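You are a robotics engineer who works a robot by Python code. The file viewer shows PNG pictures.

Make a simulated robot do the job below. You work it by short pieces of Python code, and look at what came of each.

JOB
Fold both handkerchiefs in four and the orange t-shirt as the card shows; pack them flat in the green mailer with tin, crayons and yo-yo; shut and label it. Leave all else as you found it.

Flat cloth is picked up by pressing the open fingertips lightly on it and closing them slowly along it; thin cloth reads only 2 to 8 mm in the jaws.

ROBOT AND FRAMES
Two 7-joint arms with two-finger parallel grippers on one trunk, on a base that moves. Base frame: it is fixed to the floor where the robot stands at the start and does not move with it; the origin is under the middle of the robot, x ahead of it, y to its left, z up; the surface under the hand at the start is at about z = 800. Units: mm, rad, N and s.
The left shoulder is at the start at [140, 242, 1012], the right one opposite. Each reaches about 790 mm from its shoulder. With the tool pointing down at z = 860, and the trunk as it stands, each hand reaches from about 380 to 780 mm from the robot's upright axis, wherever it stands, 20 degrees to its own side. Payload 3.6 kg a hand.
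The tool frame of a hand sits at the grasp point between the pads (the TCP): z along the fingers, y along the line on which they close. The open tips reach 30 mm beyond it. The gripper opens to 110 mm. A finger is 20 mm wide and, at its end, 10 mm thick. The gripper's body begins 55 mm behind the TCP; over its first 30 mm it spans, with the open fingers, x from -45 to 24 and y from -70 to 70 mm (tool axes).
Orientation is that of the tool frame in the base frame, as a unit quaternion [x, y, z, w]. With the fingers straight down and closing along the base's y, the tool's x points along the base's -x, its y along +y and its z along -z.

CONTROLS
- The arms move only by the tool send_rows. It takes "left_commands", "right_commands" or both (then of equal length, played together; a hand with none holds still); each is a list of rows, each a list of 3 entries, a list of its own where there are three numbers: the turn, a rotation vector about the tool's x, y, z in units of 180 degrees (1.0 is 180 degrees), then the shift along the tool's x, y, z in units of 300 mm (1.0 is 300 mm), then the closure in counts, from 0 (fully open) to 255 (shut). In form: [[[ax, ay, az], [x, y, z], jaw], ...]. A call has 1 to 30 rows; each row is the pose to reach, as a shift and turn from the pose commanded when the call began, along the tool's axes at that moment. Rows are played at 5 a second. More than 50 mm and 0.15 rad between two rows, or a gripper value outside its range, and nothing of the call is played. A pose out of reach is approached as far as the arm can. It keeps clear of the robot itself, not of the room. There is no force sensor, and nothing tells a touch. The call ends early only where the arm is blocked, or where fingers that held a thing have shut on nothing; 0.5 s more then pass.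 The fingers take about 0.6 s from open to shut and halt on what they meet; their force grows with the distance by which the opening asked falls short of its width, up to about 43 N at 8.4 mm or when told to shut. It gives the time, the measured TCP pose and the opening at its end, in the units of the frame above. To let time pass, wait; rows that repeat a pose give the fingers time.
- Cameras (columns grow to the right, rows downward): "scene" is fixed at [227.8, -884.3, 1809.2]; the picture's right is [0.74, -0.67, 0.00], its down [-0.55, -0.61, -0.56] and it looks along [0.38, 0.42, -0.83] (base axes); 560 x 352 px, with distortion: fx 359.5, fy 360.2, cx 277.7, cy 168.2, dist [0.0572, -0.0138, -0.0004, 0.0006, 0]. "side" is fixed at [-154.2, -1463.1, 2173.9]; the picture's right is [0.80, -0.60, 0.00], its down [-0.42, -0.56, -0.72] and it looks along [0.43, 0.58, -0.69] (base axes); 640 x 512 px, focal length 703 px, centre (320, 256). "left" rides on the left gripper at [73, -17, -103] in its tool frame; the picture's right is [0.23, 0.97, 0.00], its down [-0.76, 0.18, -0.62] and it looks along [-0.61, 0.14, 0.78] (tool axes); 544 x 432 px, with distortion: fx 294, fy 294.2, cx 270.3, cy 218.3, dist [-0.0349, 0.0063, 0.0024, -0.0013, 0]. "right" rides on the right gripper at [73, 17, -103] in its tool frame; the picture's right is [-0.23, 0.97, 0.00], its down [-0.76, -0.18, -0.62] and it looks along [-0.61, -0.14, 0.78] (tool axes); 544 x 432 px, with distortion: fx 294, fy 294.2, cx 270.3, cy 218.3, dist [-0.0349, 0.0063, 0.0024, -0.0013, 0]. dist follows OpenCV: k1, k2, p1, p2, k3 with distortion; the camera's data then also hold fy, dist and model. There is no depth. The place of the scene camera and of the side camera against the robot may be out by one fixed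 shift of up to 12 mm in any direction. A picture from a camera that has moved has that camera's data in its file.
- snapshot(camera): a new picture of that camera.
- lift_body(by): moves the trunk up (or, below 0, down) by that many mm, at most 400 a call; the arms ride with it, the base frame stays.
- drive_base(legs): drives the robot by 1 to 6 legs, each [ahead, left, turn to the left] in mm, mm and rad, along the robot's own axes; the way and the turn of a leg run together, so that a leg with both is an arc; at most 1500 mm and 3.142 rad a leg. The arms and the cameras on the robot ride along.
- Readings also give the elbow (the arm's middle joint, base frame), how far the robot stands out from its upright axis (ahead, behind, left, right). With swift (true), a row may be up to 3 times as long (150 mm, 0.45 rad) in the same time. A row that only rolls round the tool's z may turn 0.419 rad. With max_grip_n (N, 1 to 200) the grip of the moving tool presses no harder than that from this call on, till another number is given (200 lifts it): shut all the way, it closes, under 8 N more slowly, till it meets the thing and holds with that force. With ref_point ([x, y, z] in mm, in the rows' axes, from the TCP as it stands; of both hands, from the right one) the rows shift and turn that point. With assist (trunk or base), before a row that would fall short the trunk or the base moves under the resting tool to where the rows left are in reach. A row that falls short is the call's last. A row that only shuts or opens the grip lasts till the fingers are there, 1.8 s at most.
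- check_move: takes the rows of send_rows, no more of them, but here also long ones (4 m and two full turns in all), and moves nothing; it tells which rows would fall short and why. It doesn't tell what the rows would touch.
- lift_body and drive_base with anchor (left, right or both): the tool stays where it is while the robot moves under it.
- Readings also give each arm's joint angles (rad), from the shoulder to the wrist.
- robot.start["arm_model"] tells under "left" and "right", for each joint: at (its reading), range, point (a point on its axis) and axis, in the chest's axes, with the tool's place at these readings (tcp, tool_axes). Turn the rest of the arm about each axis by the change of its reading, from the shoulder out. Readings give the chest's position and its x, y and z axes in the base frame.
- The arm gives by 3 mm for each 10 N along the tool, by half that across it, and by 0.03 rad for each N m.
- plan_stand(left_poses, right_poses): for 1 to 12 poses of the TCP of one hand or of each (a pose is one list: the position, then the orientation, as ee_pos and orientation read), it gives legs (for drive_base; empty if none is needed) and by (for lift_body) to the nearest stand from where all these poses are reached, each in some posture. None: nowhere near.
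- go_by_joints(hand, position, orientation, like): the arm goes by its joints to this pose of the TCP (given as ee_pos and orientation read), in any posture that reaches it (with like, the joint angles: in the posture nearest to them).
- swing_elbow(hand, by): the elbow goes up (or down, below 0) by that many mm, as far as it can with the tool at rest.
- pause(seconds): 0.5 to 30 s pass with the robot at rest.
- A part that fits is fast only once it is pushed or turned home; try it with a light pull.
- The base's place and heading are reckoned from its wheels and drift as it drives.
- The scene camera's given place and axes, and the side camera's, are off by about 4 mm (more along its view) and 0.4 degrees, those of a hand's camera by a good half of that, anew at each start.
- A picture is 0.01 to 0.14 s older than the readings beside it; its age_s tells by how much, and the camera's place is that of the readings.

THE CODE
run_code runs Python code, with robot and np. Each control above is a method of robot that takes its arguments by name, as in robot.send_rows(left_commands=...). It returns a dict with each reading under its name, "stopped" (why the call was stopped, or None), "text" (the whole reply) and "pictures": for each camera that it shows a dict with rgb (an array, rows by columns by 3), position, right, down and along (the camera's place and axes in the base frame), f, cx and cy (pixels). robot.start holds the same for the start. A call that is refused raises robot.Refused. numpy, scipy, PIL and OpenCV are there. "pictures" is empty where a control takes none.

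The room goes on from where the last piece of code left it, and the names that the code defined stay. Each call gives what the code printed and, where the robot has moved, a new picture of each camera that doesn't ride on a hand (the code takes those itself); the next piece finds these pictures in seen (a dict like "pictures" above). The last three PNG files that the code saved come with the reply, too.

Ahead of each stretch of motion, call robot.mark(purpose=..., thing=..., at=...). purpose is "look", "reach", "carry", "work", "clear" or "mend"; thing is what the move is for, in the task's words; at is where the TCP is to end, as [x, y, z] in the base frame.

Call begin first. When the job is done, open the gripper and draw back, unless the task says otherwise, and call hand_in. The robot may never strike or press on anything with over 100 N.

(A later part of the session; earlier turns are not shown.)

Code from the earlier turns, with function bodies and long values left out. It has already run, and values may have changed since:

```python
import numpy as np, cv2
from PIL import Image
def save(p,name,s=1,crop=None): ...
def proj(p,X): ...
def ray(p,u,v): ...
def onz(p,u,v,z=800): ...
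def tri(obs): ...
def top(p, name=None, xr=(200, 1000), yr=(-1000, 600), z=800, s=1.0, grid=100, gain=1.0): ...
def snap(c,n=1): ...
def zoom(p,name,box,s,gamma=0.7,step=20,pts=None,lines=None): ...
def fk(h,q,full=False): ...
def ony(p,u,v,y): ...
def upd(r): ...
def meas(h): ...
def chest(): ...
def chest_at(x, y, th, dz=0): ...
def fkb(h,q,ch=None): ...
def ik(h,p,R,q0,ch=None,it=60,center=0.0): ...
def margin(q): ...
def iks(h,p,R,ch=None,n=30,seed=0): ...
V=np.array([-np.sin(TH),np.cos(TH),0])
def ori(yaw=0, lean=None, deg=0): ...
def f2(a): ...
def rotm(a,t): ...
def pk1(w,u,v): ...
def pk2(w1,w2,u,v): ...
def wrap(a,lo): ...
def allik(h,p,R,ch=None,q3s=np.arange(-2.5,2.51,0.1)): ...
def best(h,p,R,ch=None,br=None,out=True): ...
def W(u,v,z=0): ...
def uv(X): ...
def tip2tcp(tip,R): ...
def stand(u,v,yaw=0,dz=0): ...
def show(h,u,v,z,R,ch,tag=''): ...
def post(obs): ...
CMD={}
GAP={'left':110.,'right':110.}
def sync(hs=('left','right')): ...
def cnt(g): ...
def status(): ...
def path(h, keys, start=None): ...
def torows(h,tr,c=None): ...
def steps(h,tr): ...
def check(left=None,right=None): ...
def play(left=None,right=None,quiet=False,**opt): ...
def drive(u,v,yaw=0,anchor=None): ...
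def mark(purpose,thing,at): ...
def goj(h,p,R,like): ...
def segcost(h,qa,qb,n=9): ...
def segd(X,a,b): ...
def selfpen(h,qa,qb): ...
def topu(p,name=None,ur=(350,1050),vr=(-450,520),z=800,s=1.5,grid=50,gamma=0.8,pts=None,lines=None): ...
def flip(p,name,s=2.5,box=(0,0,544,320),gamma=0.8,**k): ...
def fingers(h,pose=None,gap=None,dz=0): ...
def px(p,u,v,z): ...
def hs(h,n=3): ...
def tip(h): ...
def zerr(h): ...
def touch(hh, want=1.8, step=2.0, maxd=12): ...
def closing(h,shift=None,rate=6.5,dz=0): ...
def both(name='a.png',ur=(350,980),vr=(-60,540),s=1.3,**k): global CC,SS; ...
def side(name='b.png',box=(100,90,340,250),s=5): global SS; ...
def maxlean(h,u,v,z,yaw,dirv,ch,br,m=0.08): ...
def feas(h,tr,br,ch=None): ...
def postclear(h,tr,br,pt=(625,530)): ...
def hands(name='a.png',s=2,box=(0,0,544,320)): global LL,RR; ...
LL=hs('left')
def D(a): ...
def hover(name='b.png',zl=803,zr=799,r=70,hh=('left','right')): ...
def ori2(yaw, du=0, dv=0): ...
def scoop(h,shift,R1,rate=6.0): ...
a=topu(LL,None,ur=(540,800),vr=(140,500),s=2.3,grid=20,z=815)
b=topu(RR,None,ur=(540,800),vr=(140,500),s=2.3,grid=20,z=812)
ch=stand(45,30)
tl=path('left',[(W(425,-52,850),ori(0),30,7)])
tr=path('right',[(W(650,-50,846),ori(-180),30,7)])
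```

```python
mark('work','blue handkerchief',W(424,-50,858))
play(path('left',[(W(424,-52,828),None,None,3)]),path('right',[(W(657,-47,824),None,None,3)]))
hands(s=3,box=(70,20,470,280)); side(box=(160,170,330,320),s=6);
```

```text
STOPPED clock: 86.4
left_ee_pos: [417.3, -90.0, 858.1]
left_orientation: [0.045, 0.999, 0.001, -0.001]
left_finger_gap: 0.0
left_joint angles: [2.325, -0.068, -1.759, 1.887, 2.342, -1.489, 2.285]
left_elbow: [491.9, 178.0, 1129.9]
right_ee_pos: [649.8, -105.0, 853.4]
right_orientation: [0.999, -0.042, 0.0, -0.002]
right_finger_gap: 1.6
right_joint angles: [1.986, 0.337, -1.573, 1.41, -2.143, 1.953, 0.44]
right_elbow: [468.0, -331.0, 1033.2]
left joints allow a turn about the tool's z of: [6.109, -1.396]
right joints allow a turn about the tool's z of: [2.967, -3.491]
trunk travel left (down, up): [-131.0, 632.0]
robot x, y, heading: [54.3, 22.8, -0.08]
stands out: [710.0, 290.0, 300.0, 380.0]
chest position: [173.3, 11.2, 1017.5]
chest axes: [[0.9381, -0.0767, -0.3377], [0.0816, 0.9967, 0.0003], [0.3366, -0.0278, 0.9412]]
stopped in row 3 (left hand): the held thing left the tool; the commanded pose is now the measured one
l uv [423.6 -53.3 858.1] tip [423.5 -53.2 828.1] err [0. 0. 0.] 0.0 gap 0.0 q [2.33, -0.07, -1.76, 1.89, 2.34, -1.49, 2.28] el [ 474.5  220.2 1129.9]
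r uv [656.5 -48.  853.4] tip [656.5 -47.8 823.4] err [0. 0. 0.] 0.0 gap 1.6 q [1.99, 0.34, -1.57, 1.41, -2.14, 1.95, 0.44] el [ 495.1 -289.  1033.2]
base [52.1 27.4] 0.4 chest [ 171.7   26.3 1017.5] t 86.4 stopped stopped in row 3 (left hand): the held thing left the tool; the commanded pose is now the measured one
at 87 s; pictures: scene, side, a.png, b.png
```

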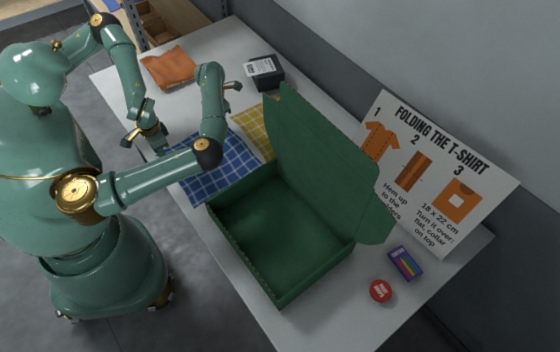

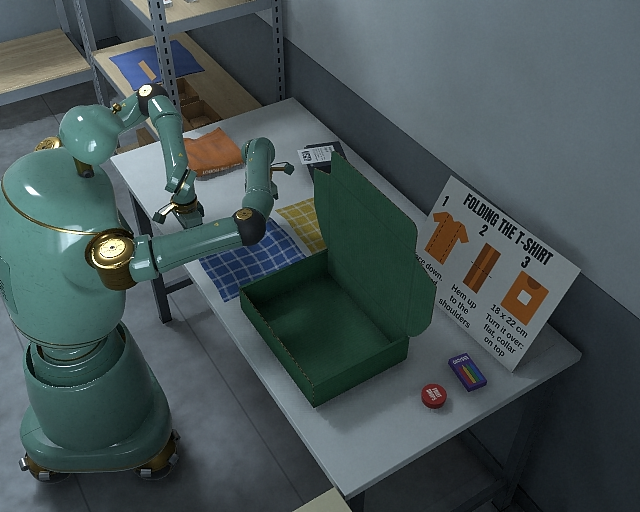

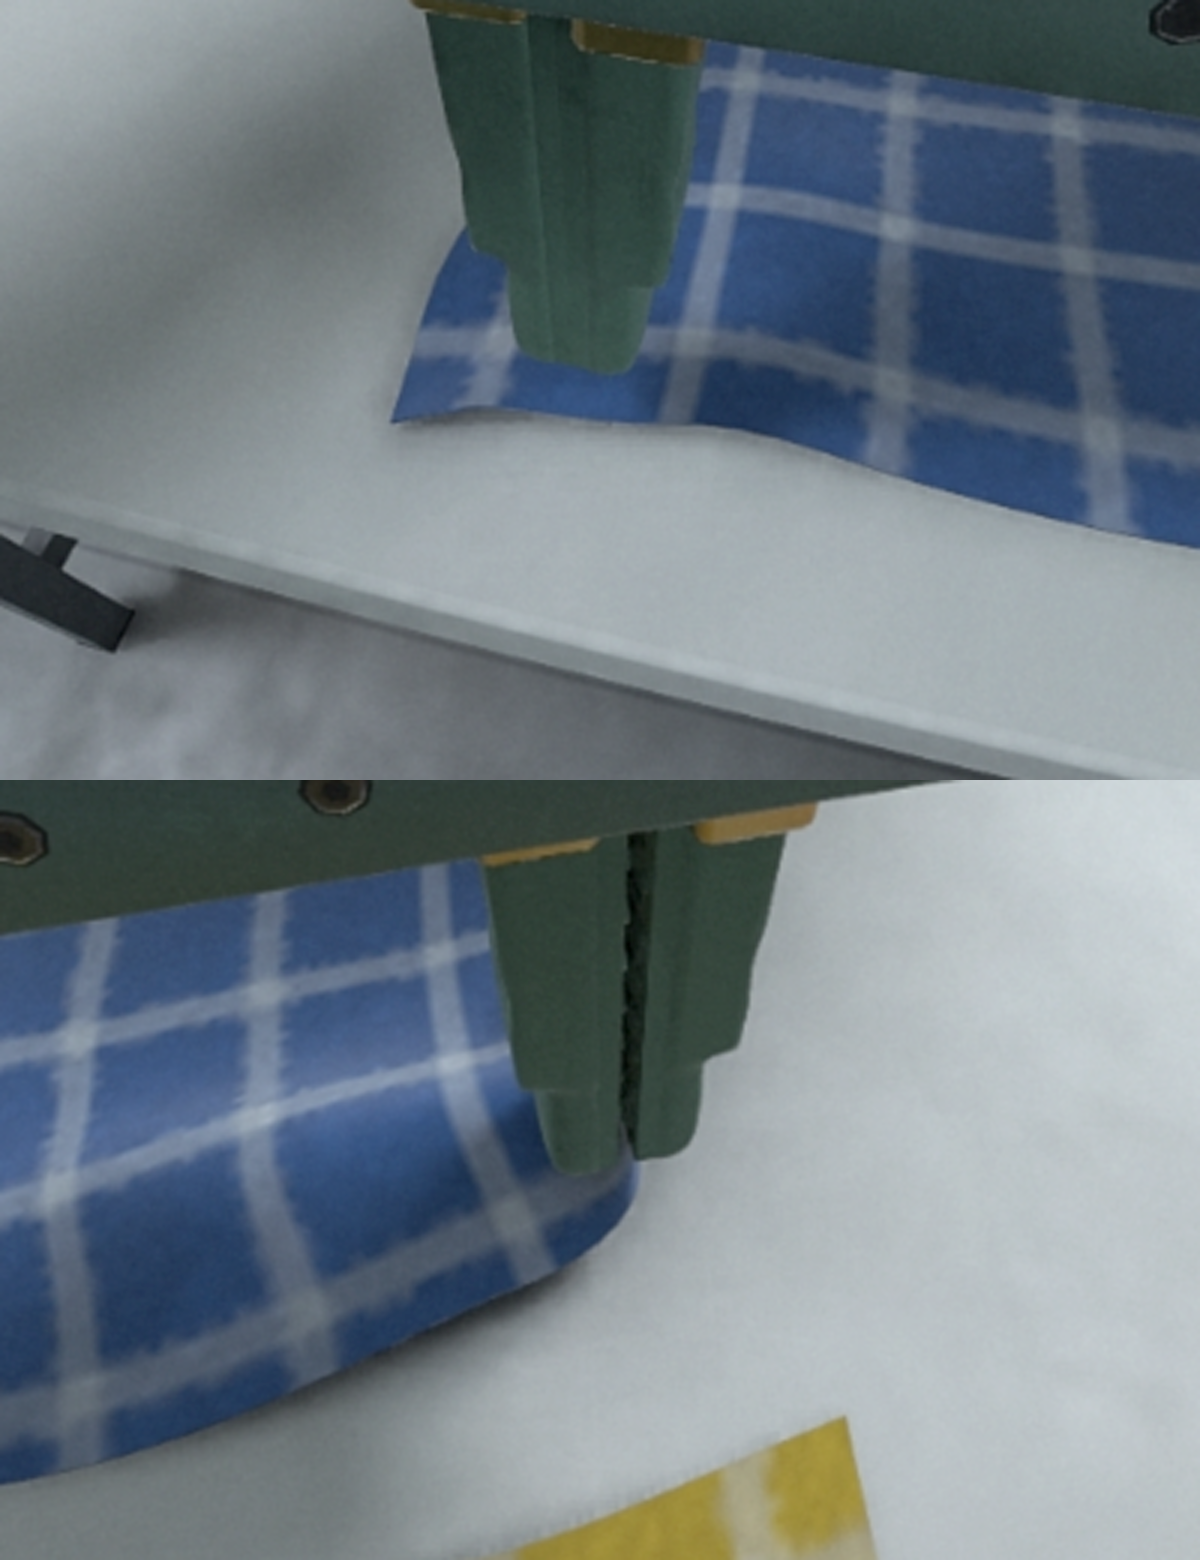

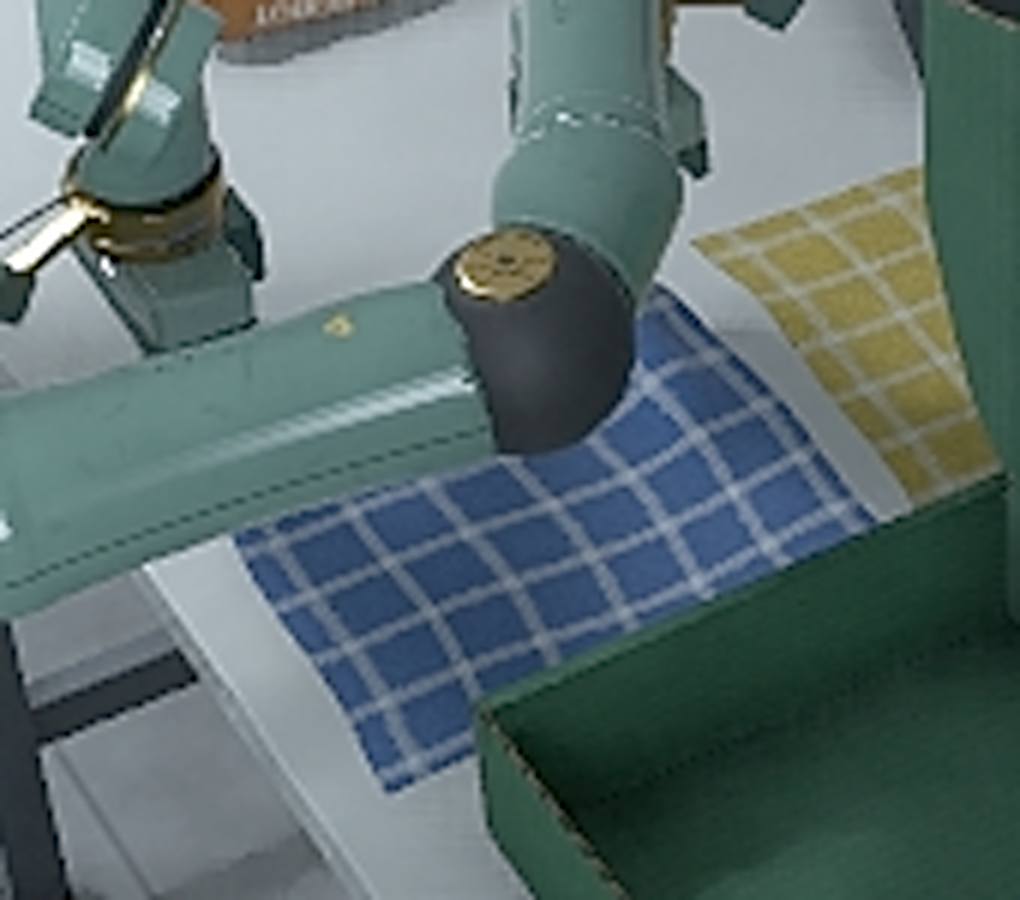

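```python
hover(zl=801,zr=798,hh=('left',))
```

```text
at 87 s; pictures: b.png
```

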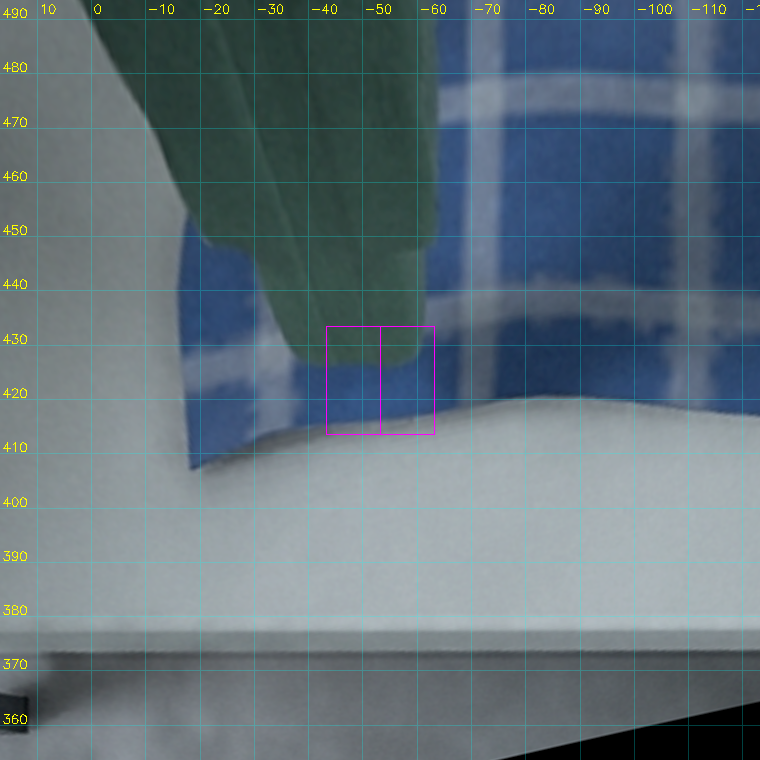

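```python
GAP['left']=13
mark('mend','blue handkerchief',W(436,-47,830))
play(path('left',[(W(434,-48,818),ori2(0,0,-0.6),44,2),(W(436,-48,799.5),None,None,3)]),quiet=True)
print(zerr('left')); touch(['left'],want=1.8)
play(closing('left',-V*10,rate=5.5))
hands(s=3,box=(70,20,470,280))
```

```text
1.6
l uv [436.1 -57.9 830.8] tip [436.3 -57.6 800.8] err [0.1 0.4 1.3] 0.006 gap 1.9 q [2.27, -0.1, -1.81, 1.84, 2.28, -1.47, 2.26] el [ 479.5  211.5 1111. ]
r uv [656.4 -47.8 853.4] tip [656.4 -47.7 823.4] err [-0.1  0.2  0. ] 0.0 gap 1.6 q [1.98, 0.34, -1.57, 1.41, -2.14, 1.95, 0.44] el [ 495.2 -288.9 1033. ]
base [52.1 27.4] 0.4 chest [ 171.2   26.6 1017.6] t 89.9 stopped None
at 90 s; pictures: scene, side, a.png
```

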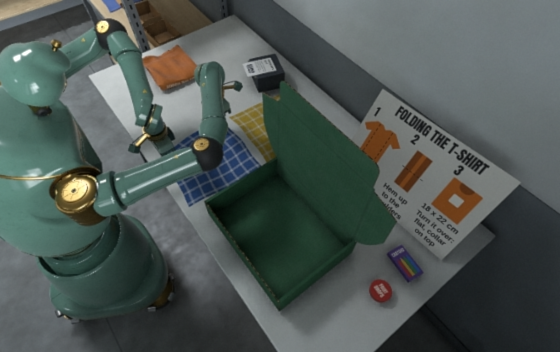

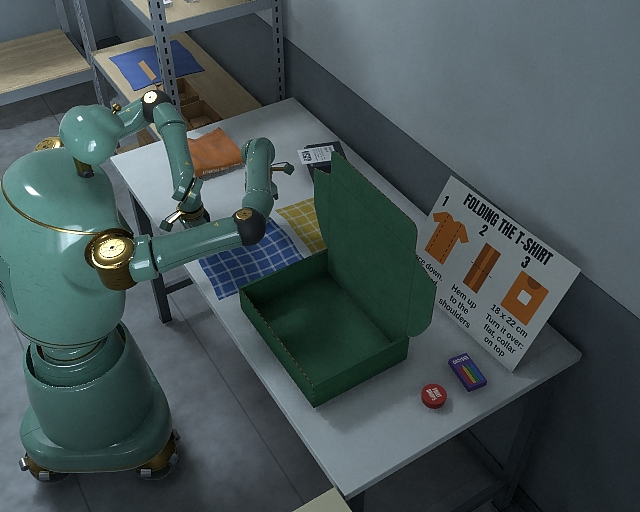

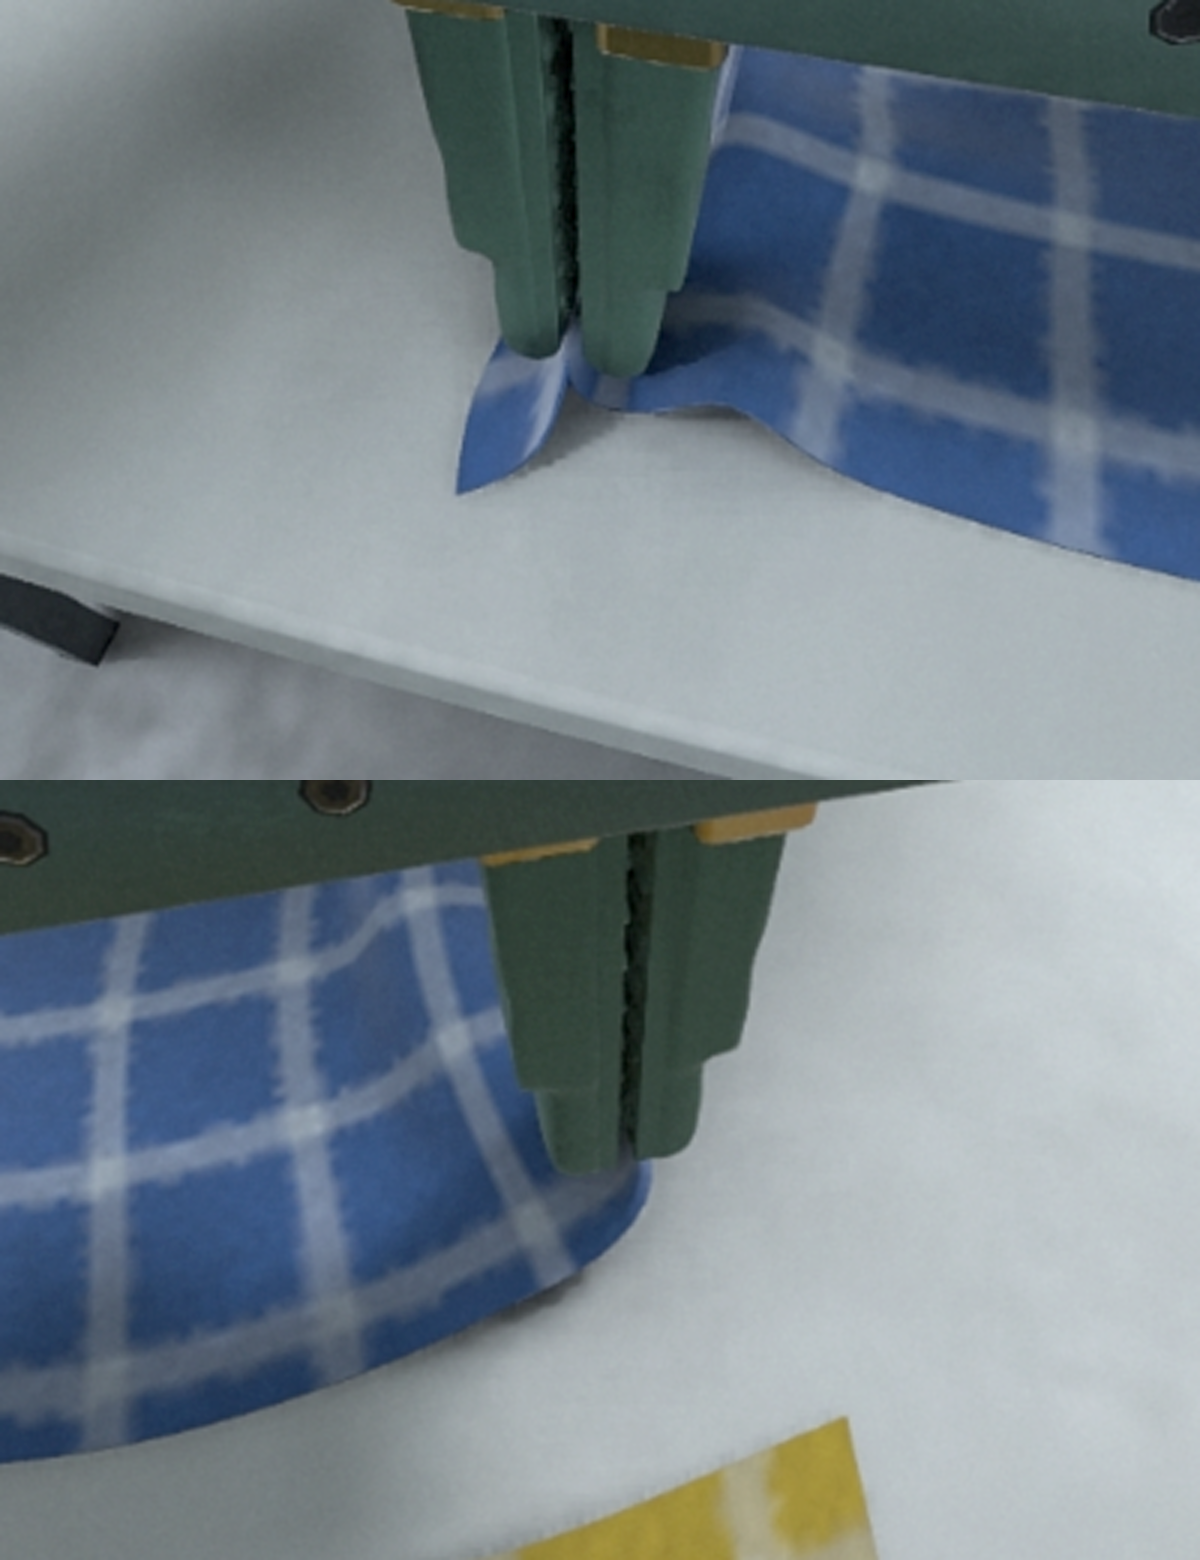

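```python
tl=path('left',[(W(435,-30,838),ori2(0,0,2),None,3),(W(434,30,870),ori2(0,0,4),None,4),(W(434,68,900),ori2(0,0,3),None,3),(W(434,62,918),ori2(0,0,0),None,2)])
tr=path('right',[(W(657,-18,838),ori2(-180,0,2),None,3),(W(658,43,868),ori2(-180,0,4),None,4),(W(658,81,898),ori2(-180,0,3),None,3),(W(658,75,916),ori2(-180,0,0),None,2)])
check(tl,tr)
mark('work','blue handkerchief',tl[-1][0])
play(tl,tr)
hands()
a=topu(LL,None,ur=(370,720),vr=(-190,130),s=2.4,grid=20,z=801);b=topu(RR,None,ur=(370,720),vr=(-190,130),s=2.4,grid=20,z=797.5)
Image.fromarray(np.hstack([a,b])).save('c.png'); side(box=(130,130,330,320),s=5);
```

```text
left 12 rows, max step [18.48, 0.03]
right 12 rows, max step [18.45, 0.03]
every row is in reach
l uv [434.   62.8 948. ] tip [434.1  62.8 918. ] err [-0.   0.8  0. ] 0.005 gap 1.9 q [2.52, 0.35, -1.69, 2.12, 2.6, -1.64, 2.17] el [ 438.4  348.7 1181.9]
r uv [657.7  76.1 945.9] tip [657.7  75.9 915.9] err [-0.3  1.1 -0.1] 0.006 gap 1.6 q [2.18, -0.1, -1.58, 0.92, -2.06, 2.11, 0.32] el [ 487.2 -154.1 1092.1]
base [52.1 27.4] 0.4 chest [ 171.8   27.  1017.4] t 92.8 stopped None
at 93 s; pictures: scene, side, a.png, c.png, b.png
```

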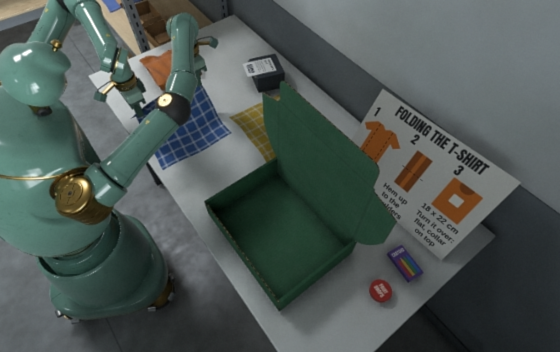

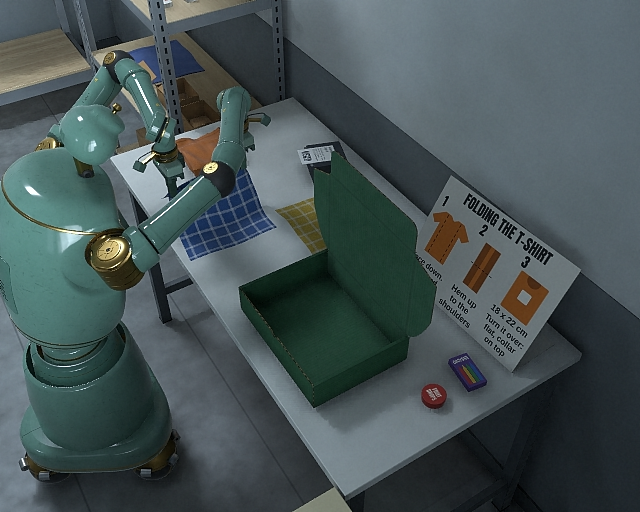

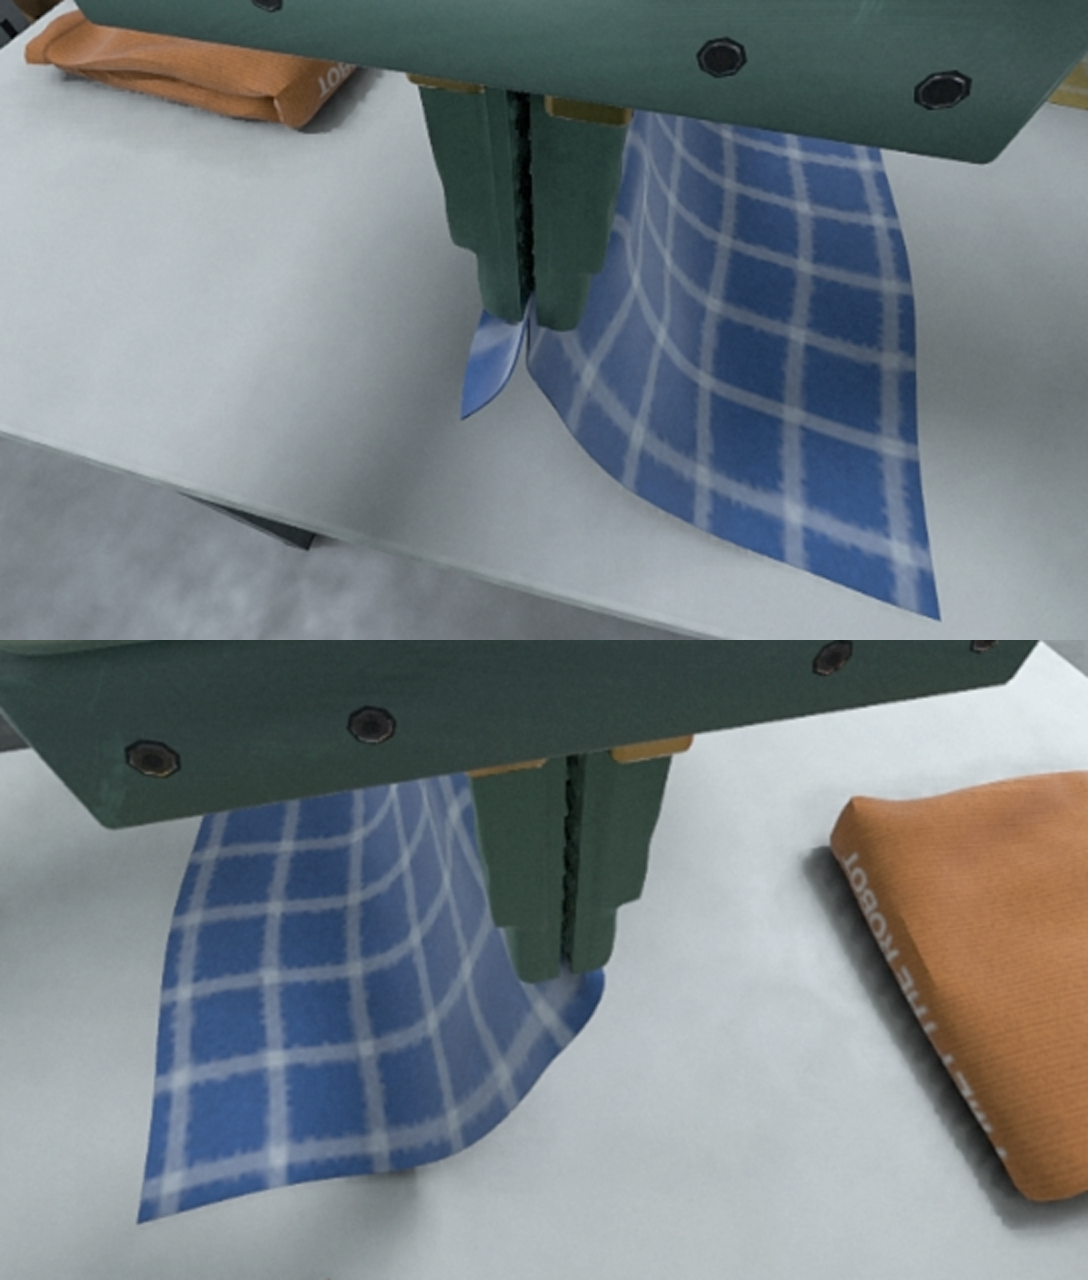

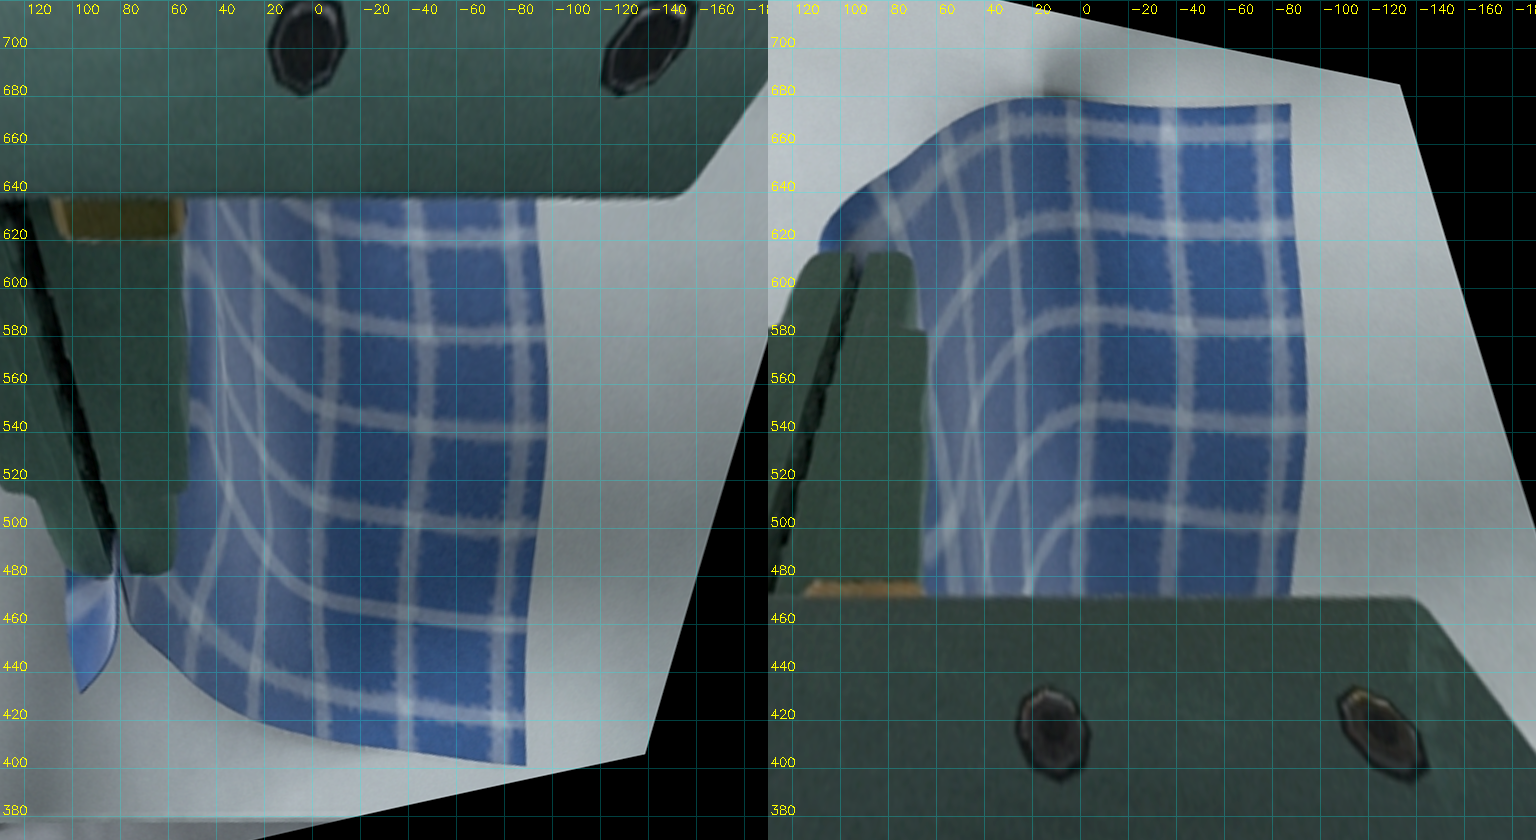

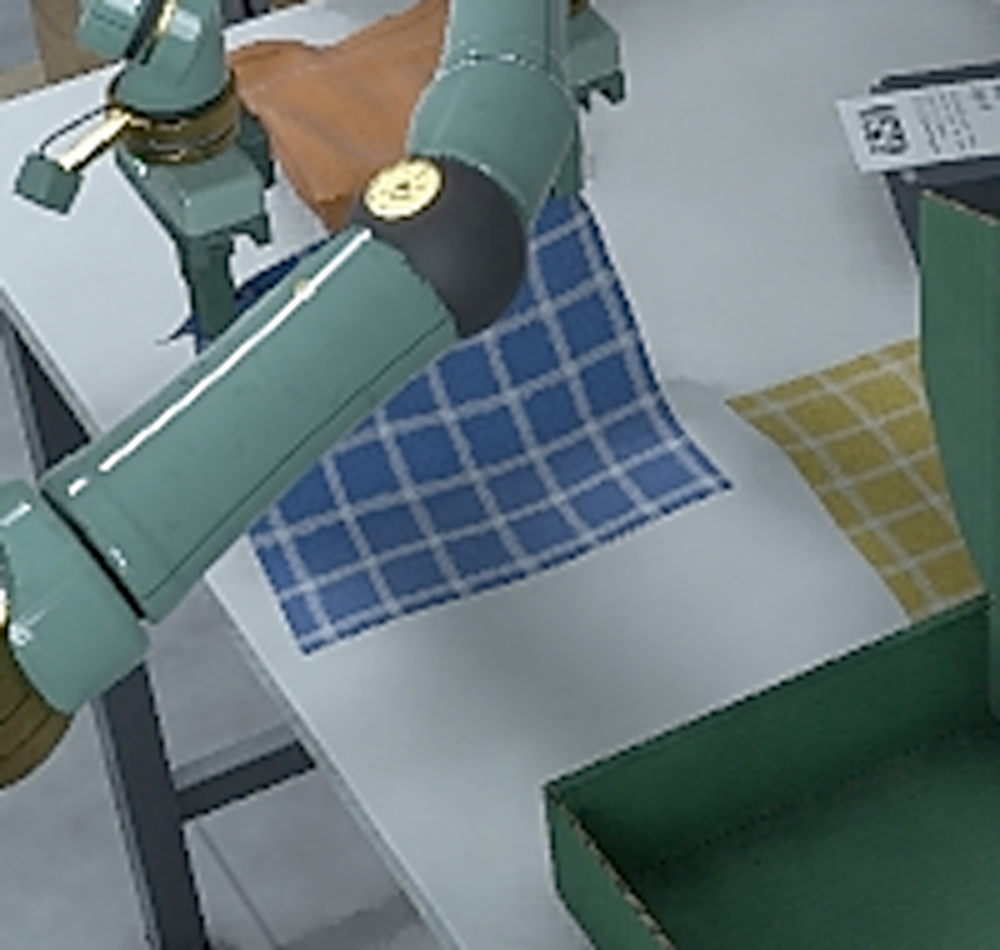

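```python
tl=path('left',[(W(433,58,886),ori2(0,0,-3),None,3),(W(431,15,872),ori2(0,0,-9),None,3),(W(430,-22,845),ori2(0,0,-15),None,3),(W(429,-36,815),ori2(0,0,-18),None,3)])
tr=path('right',[(W(658,60,890),ori2(-180,0,-3),None,3),(W(657,13,875),ori2(-180,0,-9),None,3),(W(657,-28,845),ori2(-180,0,-15),None,3),(W(656,-43,812),ori2(-180,0,-18),None,3)])
check(tl,tr)
mark('work','blue handkerchief',tl[-1][0])
play(tl,tr)
hands()
def tops(name='c.png',ur=(370,720),vr=(-190,130),zl=802,zr=798.5,s=2.4):
    a=topu(LL,None,ur=ur,vr=vr,s=s,grid=20,z=zl);b=topu(RR,None,ur=ur,vr=vr,s=s,grid=20,z=zr)
    Image.fromarray(np.hstack([a,b])).save(name)
tops(); side(box=(130,130,330,320),s=5);
```

```text
left 12 rows, max step [18.71, 0.03]
right 12 rows, max step [19.27, 0.03]
every row is in reach
l uv [428.6 -45.2 843.7] tip [428.7 -36.1 815.1] err [-0.4  0.1  0.2] 0.008 gap 1.9 q [2.4, -0.26, -1.89, 1.7, 2.61, -1.7, 2.27] el [ 452.7  161.1 1141.1]
r uv [655.5 -52.7 840.6] tip [655.5 -43.5 812. ] err [-0.5 -0.4  0.1] 0.005 gap 1.6 q [1.8, 0.5, -1.36, 1.52, -2.06, 1.75, 0.48] el [ 478.3 -336.7  982.9]
base [52.1 27.4] 0.4 chest [ 171.6   26.6 1017.2] t 95.8 stopped None
at 96 s; pictures: scene, side, a.png, c.png, b.png
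```

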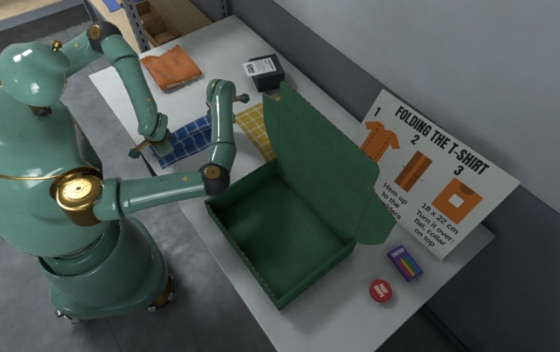

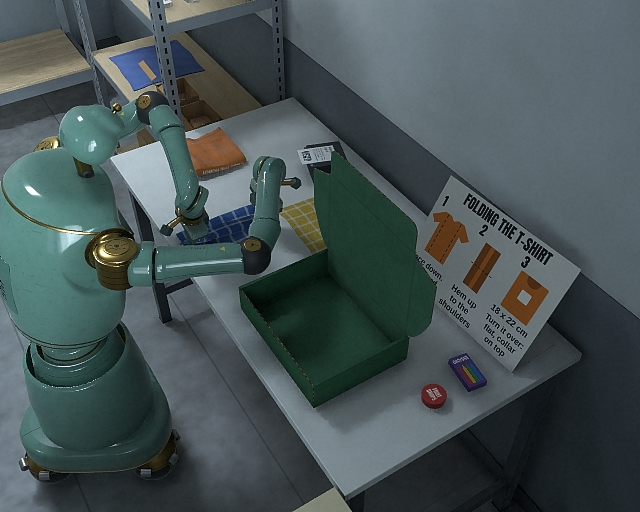

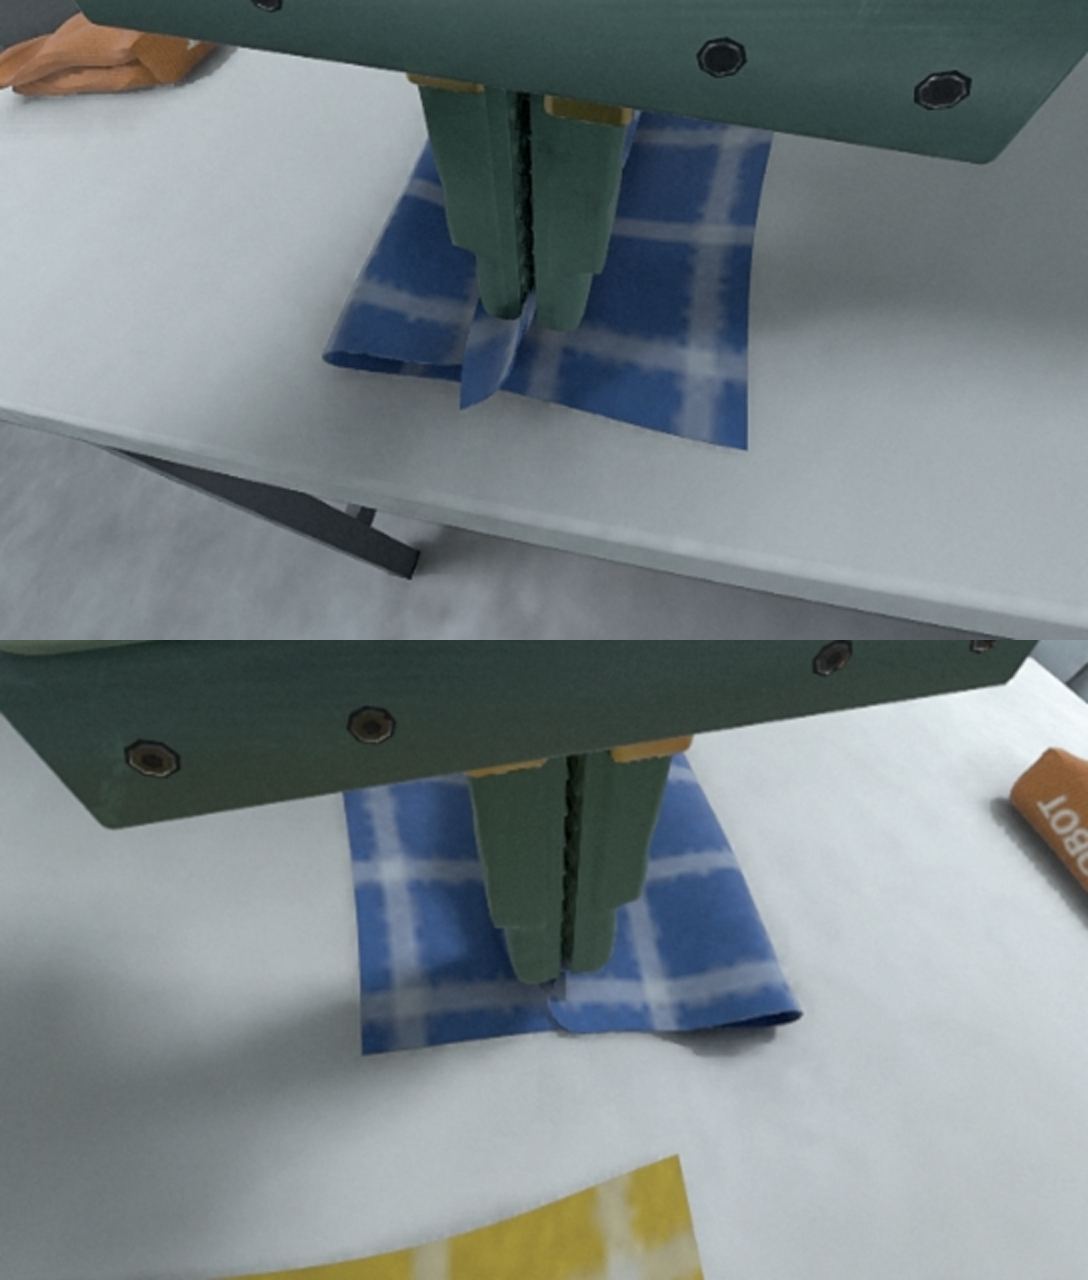

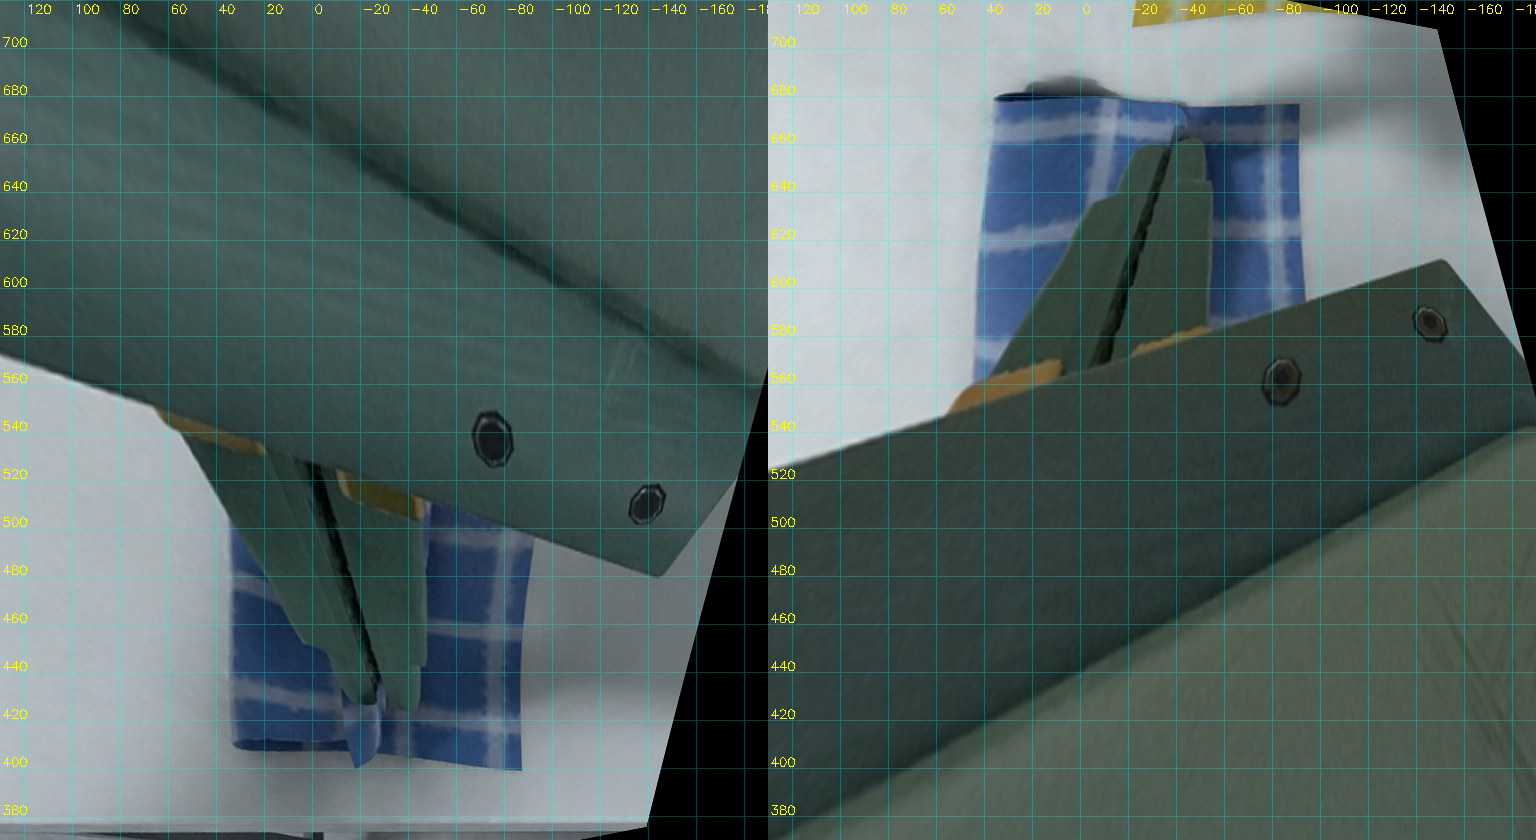

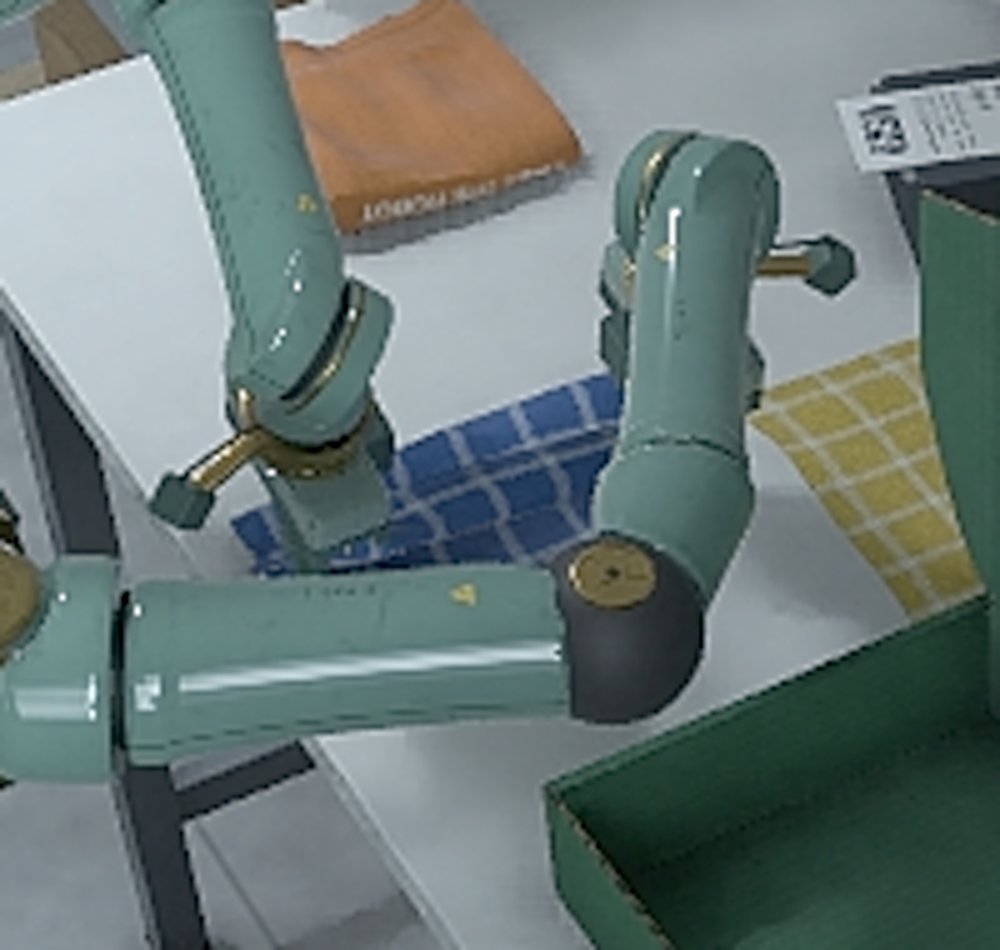

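```python
tl=path('left',[(W(429,-40,810),ori2(0,0,-13),18,2),(W(429,-95,806),ori2(0,0,-2),18,5),(W(432,-100,830),ori2(0,0,0),18,2),(W(450,-60,900),ori2(0,0,0),30,3)])
tr=path('right',[(W(656,-48,807),ori2(-180,0,-13),18,2),(W(656,-100,802.5),ori2(-180,0,-2),18,5),(W(655,-105,827),ori2(-180,0,0),18,2),(W(650,-70,897),ori2(-180,0,0),30,3)])
check(tl,tr)
mark('clear','blue handkerchief',tl[-1][0])
play(tl,tr)
hands(); tops(); side(box=(130,130,330,320),s=5);
```

```text
left 12 rows, max step [35.7, 0.04]
right 12 rows, max step [33.36, 0.04]
every row is in reach
l uv [449.9 -59.9 930.2] tip [449.9 -60.  900.2] err [-0.1  0.1  0.2] 0.002 gap 30.7 q [2.43, -0.04, -1.68, 1.74, 2.56, -1.64, 2.19] el [ 458.8  226.7 1163. ]
r uv [650.3 -69.6 927.5] tip [650.3 -69.6 897.5] err [0.3 0.4 0.5] 0.006 gap 30.7 q [2.13, 0.38, -1.56, 1.42, -2.09, 2.09, 0.34] el [ 484.2 -302.8 1078.1]
base [52.1 27.4] 0.4 chest [ 171.3   26.2 1017.9] t 98.8 stopped None
at 99 s; pictures: scene, side, a.png, c.png, b.png
```

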